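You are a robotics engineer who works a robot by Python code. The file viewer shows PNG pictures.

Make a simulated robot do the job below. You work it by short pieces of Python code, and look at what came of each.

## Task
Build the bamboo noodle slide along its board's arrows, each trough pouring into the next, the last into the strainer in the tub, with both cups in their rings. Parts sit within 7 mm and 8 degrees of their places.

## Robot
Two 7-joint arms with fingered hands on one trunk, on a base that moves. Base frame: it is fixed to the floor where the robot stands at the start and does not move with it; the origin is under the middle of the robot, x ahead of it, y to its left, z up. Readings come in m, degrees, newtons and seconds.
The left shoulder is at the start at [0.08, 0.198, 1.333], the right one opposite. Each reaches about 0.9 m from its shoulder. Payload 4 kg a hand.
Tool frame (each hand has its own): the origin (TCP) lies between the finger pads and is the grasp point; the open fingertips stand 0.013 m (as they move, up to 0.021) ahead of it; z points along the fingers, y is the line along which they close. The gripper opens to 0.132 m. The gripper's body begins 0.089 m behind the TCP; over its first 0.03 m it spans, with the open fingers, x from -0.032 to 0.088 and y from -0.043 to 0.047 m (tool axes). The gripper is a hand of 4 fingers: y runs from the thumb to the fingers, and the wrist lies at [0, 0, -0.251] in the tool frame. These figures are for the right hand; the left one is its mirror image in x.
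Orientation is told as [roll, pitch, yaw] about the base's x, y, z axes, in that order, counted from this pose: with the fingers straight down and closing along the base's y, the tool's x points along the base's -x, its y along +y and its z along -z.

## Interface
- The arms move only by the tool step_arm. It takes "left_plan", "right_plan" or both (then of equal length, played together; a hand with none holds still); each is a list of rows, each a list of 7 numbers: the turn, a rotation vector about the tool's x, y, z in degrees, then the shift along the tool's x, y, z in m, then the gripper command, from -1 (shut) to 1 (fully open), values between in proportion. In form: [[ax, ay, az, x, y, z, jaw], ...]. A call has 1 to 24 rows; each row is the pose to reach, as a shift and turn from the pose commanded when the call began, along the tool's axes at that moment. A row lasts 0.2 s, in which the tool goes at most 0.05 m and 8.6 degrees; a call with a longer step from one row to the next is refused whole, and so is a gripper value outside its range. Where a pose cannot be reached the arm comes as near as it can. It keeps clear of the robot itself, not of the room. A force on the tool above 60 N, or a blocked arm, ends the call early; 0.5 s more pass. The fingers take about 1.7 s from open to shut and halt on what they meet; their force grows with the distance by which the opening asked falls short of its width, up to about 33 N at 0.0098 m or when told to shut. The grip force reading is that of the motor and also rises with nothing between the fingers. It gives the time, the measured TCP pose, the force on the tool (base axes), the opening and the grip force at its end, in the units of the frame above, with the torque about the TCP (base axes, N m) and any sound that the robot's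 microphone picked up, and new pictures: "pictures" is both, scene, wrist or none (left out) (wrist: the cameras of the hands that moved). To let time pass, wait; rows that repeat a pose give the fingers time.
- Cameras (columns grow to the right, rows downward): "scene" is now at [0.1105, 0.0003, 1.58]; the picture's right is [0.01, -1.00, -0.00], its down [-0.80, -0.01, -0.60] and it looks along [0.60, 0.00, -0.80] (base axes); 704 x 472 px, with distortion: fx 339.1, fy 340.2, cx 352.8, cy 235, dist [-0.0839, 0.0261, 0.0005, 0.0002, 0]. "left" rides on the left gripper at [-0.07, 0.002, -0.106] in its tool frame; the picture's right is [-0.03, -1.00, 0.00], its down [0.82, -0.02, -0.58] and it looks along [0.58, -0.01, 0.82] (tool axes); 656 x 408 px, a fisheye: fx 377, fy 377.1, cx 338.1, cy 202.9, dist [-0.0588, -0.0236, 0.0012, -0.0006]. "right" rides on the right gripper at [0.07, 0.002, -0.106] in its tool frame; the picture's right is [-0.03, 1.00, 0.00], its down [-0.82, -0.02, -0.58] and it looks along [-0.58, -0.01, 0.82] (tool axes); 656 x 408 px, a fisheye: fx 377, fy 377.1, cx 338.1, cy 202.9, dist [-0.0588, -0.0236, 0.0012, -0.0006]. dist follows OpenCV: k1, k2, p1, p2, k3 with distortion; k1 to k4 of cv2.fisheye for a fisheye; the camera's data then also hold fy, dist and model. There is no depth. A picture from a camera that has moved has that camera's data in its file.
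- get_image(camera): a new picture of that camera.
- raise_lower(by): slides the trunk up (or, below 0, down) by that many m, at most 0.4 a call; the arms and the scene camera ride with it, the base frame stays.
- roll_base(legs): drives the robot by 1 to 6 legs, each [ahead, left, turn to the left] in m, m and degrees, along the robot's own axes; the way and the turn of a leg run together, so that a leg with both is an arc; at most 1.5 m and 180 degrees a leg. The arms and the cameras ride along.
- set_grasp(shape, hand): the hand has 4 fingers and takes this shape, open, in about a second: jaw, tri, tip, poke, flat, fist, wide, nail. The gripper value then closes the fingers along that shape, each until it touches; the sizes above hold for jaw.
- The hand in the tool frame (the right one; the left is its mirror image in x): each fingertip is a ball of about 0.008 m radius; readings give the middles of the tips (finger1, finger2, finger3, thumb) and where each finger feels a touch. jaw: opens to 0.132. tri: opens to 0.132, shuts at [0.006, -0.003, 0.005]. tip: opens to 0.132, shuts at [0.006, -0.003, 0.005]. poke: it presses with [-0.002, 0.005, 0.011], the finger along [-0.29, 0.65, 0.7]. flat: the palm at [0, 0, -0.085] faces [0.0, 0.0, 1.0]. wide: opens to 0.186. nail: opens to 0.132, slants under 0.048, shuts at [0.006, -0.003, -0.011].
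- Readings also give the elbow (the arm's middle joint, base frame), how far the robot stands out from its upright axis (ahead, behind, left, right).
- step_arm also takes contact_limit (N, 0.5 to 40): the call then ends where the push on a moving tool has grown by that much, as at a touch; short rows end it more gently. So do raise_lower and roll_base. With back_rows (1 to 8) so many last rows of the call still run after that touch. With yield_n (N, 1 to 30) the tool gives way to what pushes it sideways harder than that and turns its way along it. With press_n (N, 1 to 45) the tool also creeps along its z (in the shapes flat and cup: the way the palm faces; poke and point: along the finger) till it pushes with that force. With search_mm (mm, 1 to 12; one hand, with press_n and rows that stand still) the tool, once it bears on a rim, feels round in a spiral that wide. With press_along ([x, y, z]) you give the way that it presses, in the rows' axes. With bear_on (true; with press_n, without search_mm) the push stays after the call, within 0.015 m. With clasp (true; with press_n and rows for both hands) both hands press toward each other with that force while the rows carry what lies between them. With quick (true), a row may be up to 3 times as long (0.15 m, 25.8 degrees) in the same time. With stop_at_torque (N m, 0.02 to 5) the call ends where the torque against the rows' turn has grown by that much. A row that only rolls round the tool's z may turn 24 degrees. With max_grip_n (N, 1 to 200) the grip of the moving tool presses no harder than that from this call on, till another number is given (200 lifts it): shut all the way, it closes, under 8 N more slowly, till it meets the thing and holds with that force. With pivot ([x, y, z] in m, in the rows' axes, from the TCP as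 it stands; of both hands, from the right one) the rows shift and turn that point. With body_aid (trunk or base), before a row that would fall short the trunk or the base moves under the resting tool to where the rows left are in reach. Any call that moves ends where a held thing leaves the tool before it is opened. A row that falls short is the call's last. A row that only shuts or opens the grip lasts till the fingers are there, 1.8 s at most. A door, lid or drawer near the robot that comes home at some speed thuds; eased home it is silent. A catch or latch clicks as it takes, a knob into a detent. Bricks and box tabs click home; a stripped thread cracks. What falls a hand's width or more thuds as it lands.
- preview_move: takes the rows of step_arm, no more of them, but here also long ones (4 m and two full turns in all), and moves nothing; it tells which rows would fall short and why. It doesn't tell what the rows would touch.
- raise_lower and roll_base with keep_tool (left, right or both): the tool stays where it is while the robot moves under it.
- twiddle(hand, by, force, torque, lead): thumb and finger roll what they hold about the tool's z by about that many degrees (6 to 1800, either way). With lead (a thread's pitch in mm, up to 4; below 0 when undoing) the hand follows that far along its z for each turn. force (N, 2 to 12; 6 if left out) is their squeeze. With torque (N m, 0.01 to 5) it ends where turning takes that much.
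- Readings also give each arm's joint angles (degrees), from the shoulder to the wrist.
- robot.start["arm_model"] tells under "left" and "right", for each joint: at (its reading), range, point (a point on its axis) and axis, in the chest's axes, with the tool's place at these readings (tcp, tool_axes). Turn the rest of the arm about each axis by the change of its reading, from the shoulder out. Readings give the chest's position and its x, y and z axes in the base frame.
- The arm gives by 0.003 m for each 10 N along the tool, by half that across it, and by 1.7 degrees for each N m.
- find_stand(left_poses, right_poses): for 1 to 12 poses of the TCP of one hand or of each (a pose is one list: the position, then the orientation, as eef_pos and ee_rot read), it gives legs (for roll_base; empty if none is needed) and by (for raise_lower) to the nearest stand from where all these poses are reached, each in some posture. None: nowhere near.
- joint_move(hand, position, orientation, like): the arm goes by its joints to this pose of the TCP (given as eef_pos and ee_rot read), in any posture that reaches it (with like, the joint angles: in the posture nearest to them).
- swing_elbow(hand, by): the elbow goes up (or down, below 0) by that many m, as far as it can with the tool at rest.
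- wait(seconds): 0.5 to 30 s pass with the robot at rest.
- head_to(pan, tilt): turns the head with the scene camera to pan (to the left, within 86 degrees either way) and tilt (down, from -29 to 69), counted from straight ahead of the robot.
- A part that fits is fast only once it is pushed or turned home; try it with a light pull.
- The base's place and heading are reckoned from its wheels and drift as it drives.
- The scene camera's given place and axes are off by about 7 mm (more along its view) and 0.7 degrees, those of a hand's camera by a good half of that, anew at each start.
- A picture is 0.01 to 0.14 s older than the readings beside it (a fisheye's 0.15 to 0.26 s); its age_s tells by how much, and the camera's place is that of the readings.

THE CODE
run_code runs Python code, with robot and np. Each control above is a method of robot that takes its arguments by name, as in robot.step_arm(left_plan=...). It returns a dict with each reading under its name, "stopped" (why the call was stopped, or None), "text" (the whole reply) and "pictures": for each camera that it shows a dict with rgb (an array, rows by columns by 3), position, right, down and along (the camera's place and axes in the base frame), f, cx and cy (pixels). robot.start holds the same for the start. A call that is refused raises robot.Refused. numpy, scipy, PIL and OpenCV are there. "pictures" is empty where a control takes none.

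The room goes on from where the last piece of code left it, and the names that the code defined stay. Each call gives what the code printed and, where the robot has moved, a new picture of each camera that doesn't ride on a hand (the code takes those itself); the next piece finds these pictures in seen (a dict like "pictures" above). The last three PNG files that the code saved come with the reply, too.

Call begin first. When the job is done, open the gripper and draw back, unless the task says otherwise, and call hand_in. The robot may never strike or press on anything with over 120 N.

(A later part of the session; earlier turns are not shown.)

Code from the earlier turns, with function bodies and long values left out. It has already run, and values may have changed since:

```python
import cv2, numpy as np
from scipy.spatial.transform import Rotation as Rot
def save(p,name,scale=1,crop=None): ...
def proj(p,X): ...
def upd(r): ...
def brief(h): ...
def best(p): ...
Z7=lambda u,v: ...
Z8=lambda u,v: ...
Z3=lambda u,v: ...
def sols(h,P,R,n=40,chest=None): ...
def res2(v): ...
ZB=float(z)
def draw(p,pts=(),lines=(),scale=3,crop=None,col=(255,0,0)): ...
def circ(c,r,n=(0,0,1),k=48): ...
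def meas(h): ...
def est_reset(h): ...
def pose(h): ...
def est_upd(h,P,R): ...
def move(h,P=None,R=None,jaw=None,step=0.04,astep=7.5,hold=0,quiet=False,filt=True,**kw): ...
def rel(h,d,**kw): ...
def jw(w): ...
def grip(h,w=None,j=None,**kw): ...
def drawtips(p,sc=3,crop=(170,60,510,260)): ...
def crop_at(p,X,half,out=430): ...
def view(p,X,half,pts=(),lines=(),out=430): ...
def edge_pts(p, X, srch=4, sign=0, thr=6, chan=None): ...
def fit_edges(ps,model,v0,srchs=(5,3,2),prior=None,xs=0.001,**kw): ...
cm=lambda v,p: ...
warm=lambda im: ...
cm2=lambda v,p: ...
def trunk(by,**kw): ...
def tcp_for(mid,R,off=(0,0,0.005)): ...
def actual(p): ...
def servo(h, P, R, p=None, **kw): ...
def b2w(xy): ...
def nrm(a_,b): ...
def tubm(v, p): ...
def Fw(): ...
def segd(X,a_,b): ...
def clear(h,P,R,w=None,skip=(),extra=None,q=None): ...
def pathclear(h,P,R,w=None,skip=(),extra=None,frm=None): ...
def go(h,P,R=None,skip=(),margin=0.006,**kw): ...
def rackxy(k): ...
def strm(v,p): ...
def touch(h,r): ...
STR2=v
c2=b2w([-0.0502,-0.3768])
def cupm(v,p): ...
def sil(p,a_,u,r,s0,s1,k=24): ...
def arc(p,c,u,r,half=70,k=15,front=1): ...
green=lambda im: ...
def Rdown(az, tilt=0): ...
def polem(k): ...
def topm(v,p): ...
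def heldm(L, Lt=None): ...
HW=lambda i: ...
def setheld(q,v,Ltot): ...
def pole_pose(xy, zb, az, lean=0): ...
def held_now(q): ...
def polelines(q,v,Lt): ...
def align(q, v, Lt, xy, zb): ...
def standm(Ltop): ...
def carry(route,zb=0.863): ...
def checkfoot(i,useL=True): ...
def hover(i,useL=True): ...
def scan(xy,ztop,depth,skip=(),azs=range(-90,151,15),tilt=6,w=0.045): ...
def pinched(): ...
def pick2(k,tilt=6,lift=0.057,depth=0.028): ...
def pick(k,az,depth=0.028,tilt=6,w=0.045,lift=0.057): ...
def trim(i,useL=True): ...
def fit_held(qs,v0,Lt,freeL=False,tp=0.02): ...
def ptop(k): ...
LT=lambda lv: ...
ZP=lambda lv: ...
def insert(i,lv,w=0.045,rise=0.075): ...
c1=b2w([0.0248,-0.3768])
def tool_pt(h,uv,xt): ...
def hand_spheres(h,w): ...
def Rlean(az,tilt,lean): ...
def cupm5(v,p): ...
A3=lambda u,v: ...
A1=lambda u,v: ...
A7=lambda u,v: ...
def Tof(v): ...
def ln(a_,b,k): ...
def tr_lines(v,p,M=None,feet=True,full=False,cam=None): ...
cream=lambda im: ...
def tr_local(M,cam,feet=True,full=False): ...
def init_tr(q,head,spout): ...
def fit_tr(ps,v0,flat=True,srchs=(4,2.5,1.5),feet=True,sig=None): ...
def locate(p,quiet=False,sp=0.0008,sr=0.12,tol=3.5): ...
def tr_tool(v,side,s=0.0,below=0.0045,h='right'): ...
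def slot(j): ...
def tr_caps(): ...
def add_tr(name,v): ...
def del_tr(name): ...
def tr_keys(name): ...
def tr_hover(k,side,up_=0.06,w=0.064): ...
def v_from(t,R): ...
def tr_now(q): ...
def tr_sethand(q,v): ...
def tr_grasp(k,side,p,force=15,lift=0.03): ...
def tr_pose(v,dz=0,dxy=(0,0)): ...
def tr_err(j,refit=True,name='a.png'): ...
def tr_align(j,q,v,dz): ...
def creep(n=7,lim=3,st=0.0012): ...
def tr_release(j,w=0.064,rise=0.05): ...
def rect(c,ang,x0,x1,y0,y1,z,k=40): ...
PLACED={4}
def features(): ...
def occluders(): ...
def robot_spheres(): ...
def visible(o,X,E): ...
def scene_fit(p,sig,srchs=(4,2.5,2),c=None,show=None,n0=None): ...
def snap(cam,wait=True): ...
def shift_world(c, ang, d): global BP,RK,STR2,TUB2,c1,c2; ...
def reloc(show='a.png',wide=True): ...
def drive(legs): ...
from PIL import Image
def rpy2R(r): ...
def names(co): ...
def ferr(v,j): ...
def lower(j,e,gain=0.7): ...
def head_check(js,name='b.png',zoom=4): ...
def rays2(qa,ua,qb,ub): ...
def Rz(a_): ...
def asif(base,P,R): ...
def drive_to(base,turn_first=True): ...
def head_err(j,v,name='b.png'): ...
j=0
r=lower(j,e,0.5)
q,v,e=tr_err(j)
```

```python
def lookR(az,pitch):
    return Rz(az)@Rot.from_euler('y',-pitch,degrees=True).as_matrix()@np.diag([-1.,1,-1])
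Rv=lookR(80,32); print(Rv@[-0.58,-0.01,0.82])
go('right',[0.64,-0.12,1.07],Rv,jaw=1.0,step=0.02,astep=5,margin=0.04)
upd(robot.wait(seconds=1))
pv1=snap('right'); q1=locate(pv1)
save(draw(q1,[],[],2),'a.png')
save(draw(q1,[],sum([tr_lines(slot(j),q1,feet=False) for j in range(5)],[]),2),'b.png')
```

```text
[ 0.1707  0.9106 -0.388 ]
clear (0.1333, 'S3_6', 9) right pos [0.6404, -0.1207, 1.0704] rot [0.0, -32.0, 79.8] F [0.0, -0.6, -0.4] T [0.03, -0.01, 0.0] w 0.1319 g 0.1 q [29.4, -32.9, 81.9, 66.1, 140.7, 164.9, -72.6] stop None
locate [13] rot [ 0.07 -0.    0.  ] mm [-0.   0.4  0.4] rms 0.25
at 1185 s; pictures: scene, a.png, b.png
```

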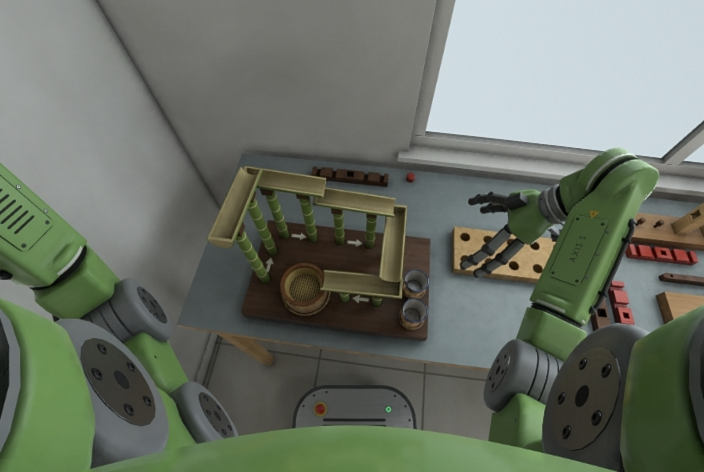

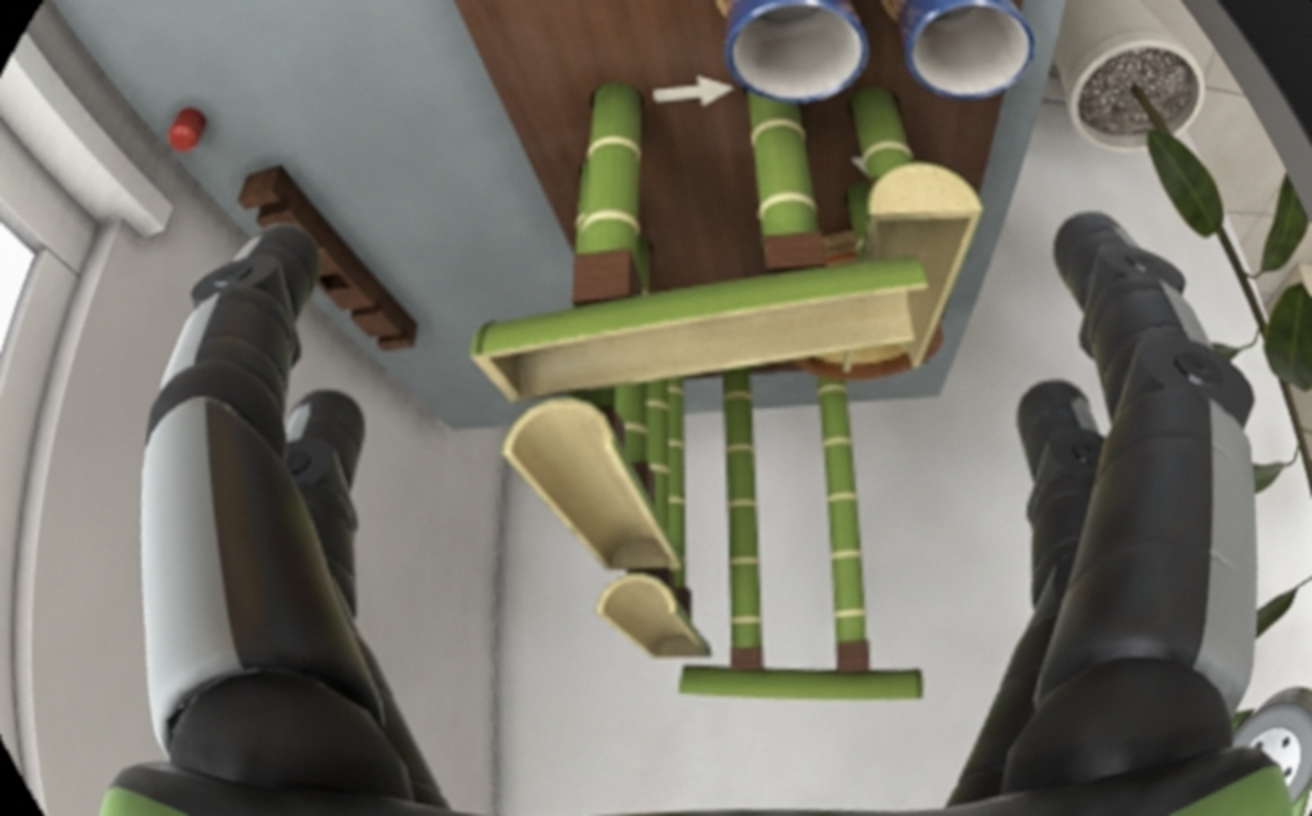

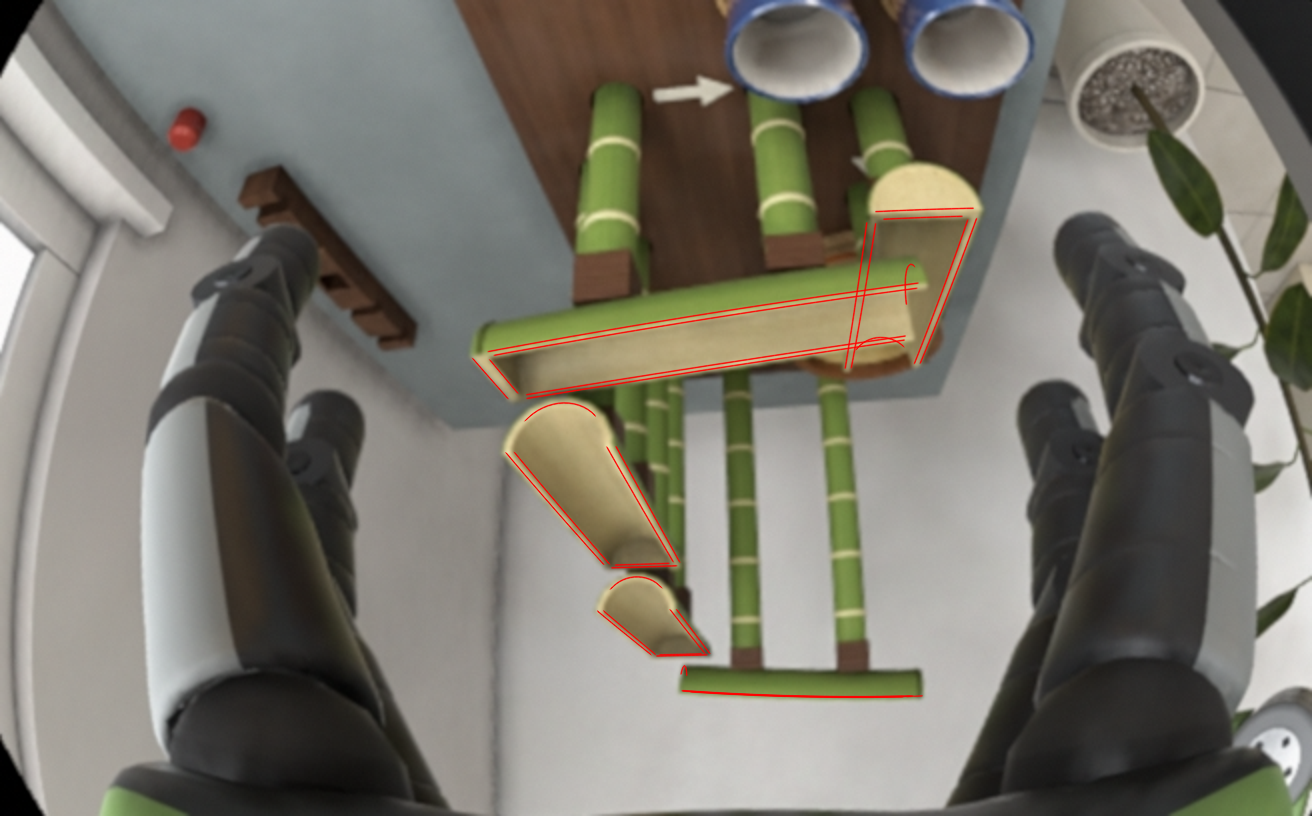

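```python
s=snap('scene'); qh,n,st=scene_fit(s,np.r_[np.radians([0.1,0.1,0.2]),0.002,0.002,0.001],srchs=(4,2.5,2))
for j in range(5):
    v,m,nn=fit_tr([qh,q1],slot(j),flat=False,srchs=(2,1.5),feet=False,sig=np.array([.01,.01,.01,.1,.05,.05])); d=v-slot(j)
    print('slot',j,'mm',(d[:3]*1000).round(1),'deg',np.degrees(d[3:]).round(1),round(m,2),nn)
L=[circ([*c,ZB+0.0535],0.0266,k=40) for c in(c1,c2)]+[circ(STR2[:3],0.0537,k=48),circ(STR2[:3],0.0453,k=48)]
im=draw(qh,[],L,6); u=(proj(qh,np.array([[0.57,0.09,0.88]]))[0]*6).astype(int)
save(np.ascontiguousarray(im[u[1]-350:u[1]+350,u[0]-600:u[0]+600]),'a.png')
for j in range(5):
    t_,R_=Tof(slot(j)); sp=t_+R_@[0.09,0,0.0133]
    if j<4:
        t2,R2__=Tof(slot(j+1)); print('spout',j,'in next trough frame',(R2__.T@(sp-t2)).round(3))
    else: print('spout from strainer centre',np.linalg.norm(sp[:2]-STR2[:2]).round(3),'above rim',(sp[2]-STR2[2]).round(3))
im0=robot.start['pictures']['scene']['rgb']; Image.fromarray(im0).resize((1408,944),Image.BICUBIC).save('b.png')
```

```text
slot 0 mm [-0.6 -2.1  2. ] deg [ 0.1  0.  -0.2] 0.14 285
slot 1 mm [1.  0.9 0.4] deg [1.3 0.9 2.1] 0.36 231
slot 2 mm [-0.2  0.6  1.5] deg [ 0.4  0.1 -0.2] 0.22 230
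slot 3 mm [-0.7  0.5  0.7] deg [ 0.3 -0.  -0.7] 0.15 243
slot 4 mm [ 0.7 -0.1  1.4] deg [-0.5 -0.2 -0.6] 0.19 213
spout 0 in next trough frame [-0.06  -0.005  0.059]
spout 1 in next trough frame [-0.065 -0.     0.059]
spout 2 in next trough frame [-0.06  -0.005  0.059]
spout 3 in next trough frame [-0.06  -0.005  0.059]
spout from strainer centre 0.049 above rim 0.018
at 1185 s; pictures: scene, a.png, b.png
```

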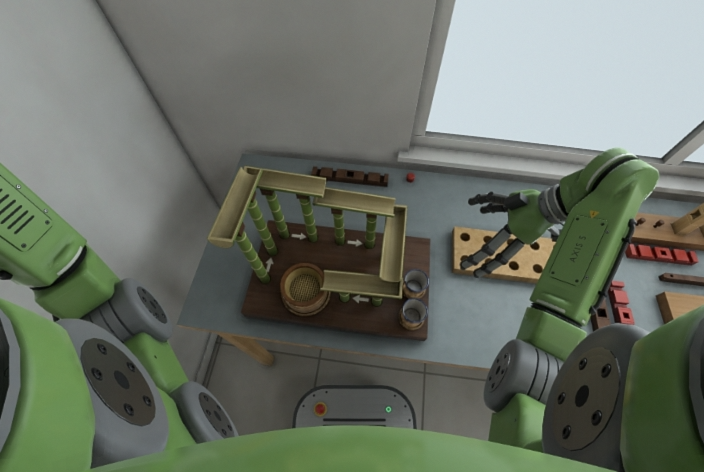

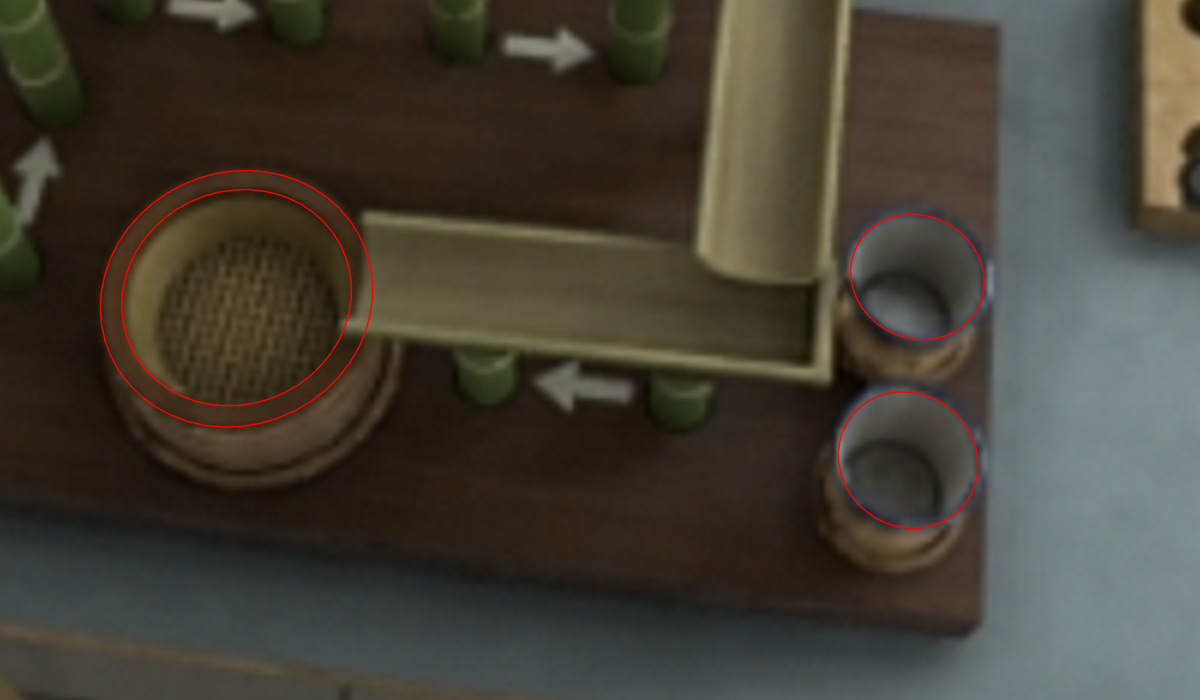

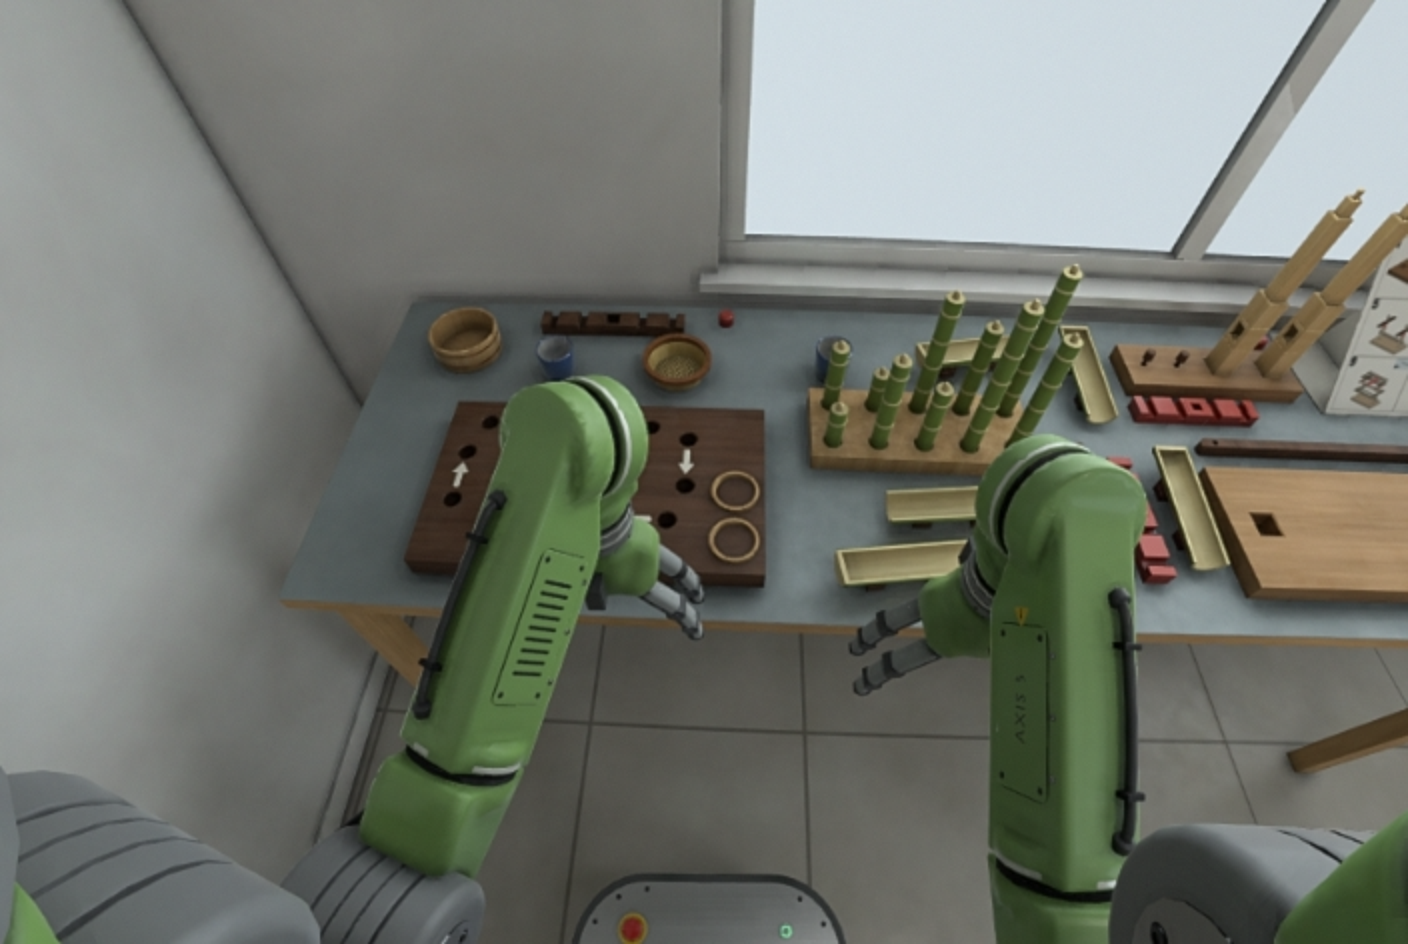

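```python
go('right',[0.67,-0.17,1.10],Rdown(70,0),step=0.02,astep=5)
drive_to((0.11,-0.08,0))
grip('left',j=1.0)
r=upd(robot.wait(seconds=3)); print(r['text'])
reloc(show=None)
s=snap('scene'); qh,n,st=scene_fit(s,np.r_[np.radians([0.1,0.1,0.2]),0.002,0.002,0.001],srchs=(4,2.5,2))
Image.fromarray(s['rgb']).resize((1408,944),Image.BICUBIC).save('a.png')
u=(proj(qh,np.array([[0.66,0.17,0.97]]))[0]*4).astype(int); im=draw(qh,[],sum([tr_lines(slot(j),qh,feet=False) for j in range(5)],[]),4)
save(np.ascontiguousarray(im[max(0,u[1]-400):u[1]+400,max(0,u[0]-600):u[0]+600]),'b.png')
```

```text
NOT OK right [ 0.67 -0.17  1.1 ] right hand would fall short: row 6 (row 6: joint 3, 6 at its end (1 is at the shoulder); short by 0.012 m and 6.0 degrees; no clear posture reaches the last pose from here; it does with the base 0.0 m ahead and 0.1 to the left; it does with the tool turned by [-5.0, -14.0, 0.0] degrees about the base axes; with body_aid the robot looks for a place from which the rows are in reach)
Traceback (most recent call last):
  File "code150", line 1, in <module>
    go('right',[0.67,-0.17,1.10],Rdown(70,0),step=0.02,astep=5)
    ~~^^^^^^^^^^^^^^^^^^^^^^^^^^^^^^^^^^^^^^^^^^^^^^^^^^^^^^^^^
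  File "code34", line 43, in go
    if not ok(h,P,R): raise RuntimeError('unreachable')
                      ^^^^^^^^^^^^^^^^^^^^^^^^^^^^^^^^^
RuntimeError: unreachable
at 1185 s; pictures: scene
```

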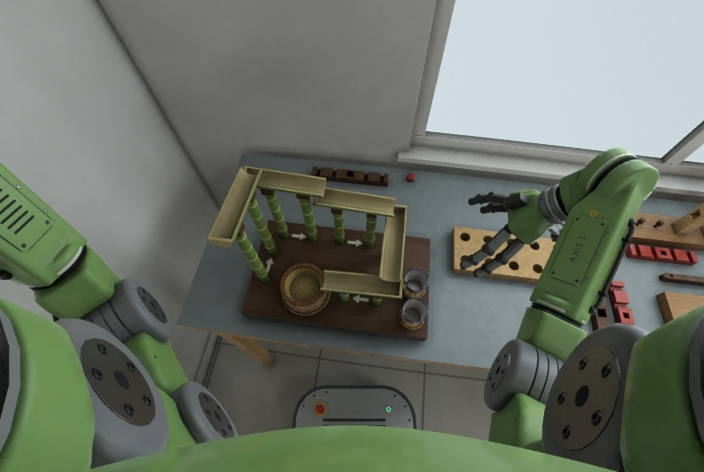

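```python
drive_to((0.11,-0.08,0))
grip('left',j=1.0)
r=upd(robot.wait(seconds=3)); print(brief('right')); print(brief('left')); print([l for l in r['text'].split('\n') if 'stop' in l or 'sound' in l])
reloc(show=None)
s=snap('scene'); qh,n,st=scene_fit(s,np.r_[np.radians([0.1,0.1,0.2]),0.002,0.002,0.001],srchs=(4,2.5,2))
Image.fromarray(s['rgb']).resize((1408,944),Image.BICUBIC).save('a.png')
u=(proj(qh,np.array([[0.66,0.17,0.97]]))[0]*4).astype(int); im=draw(qh,[],sum([tr_lines(slot(j),qh,feet=False) for j in range(5)],[]),4)
save(np.ascontiguousarray(im[max(0,u[1]-400):u[1]+400,max(0,u[0]-600):u[0]+600]),'b.png')
```

```text
base [0.1086, -0.0803, -0.1] None
right pos [0.5322, -0.323, 1.0712] rot [0.0, -31.9, 74.3] F [-1.3, 0.5, 0.3] T [0.02, 0.03, 0.01] w 0.1319 g 0.1 q [29.4, -33.0, 82.2, 65.8, 140.6, 165.0, -72.6] stop None
left pos [0.5725, 0.4524, 1.4041] rot [0.4, -65.3, 41.7] F [0.2, 0.1, -0.2] T [-0.03, 0.03, 0.02] w 0.131 g 0.1 q [40.5, -6.3, 79.6, 89.0, 137.7, 119.9, -130.5] stop None
['stops so far: 2']
drift mm [0.6 1.3 1.8] deg -0.14 (907, 0.4)
at 1194 s; pictures: scene, a.png, b.png
```

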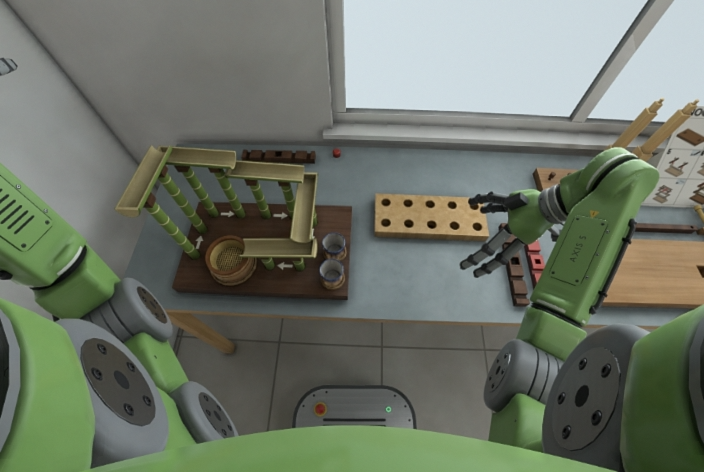

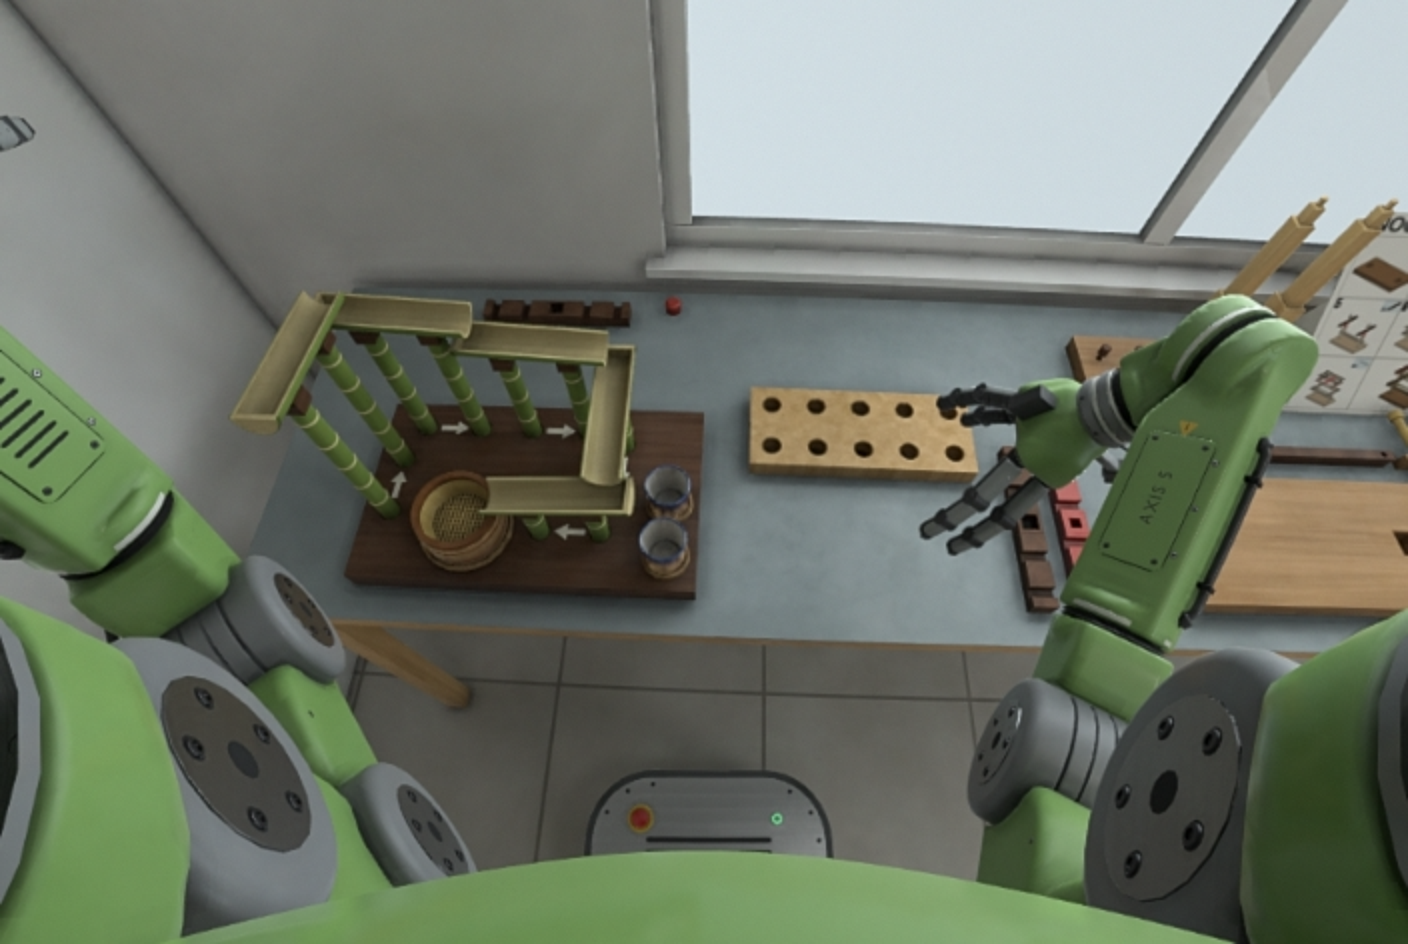

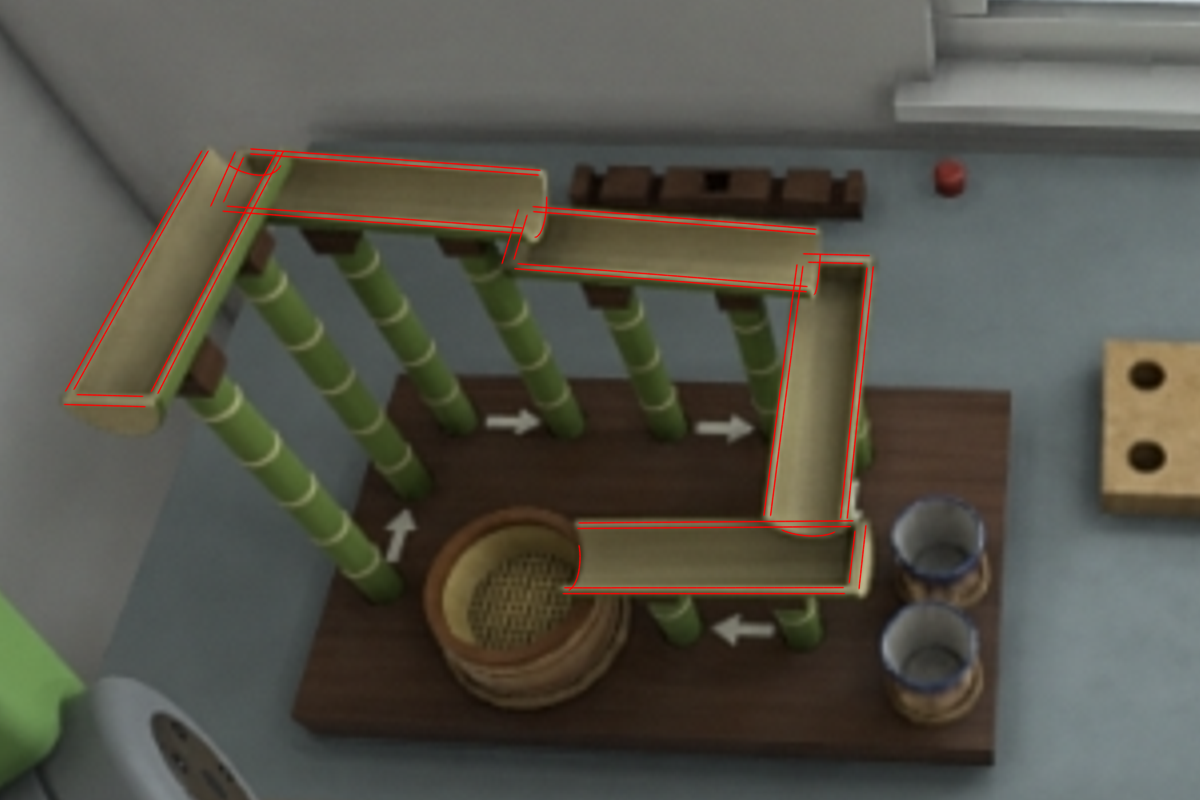

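Request:
hand_in()

```text
Handed in.
```

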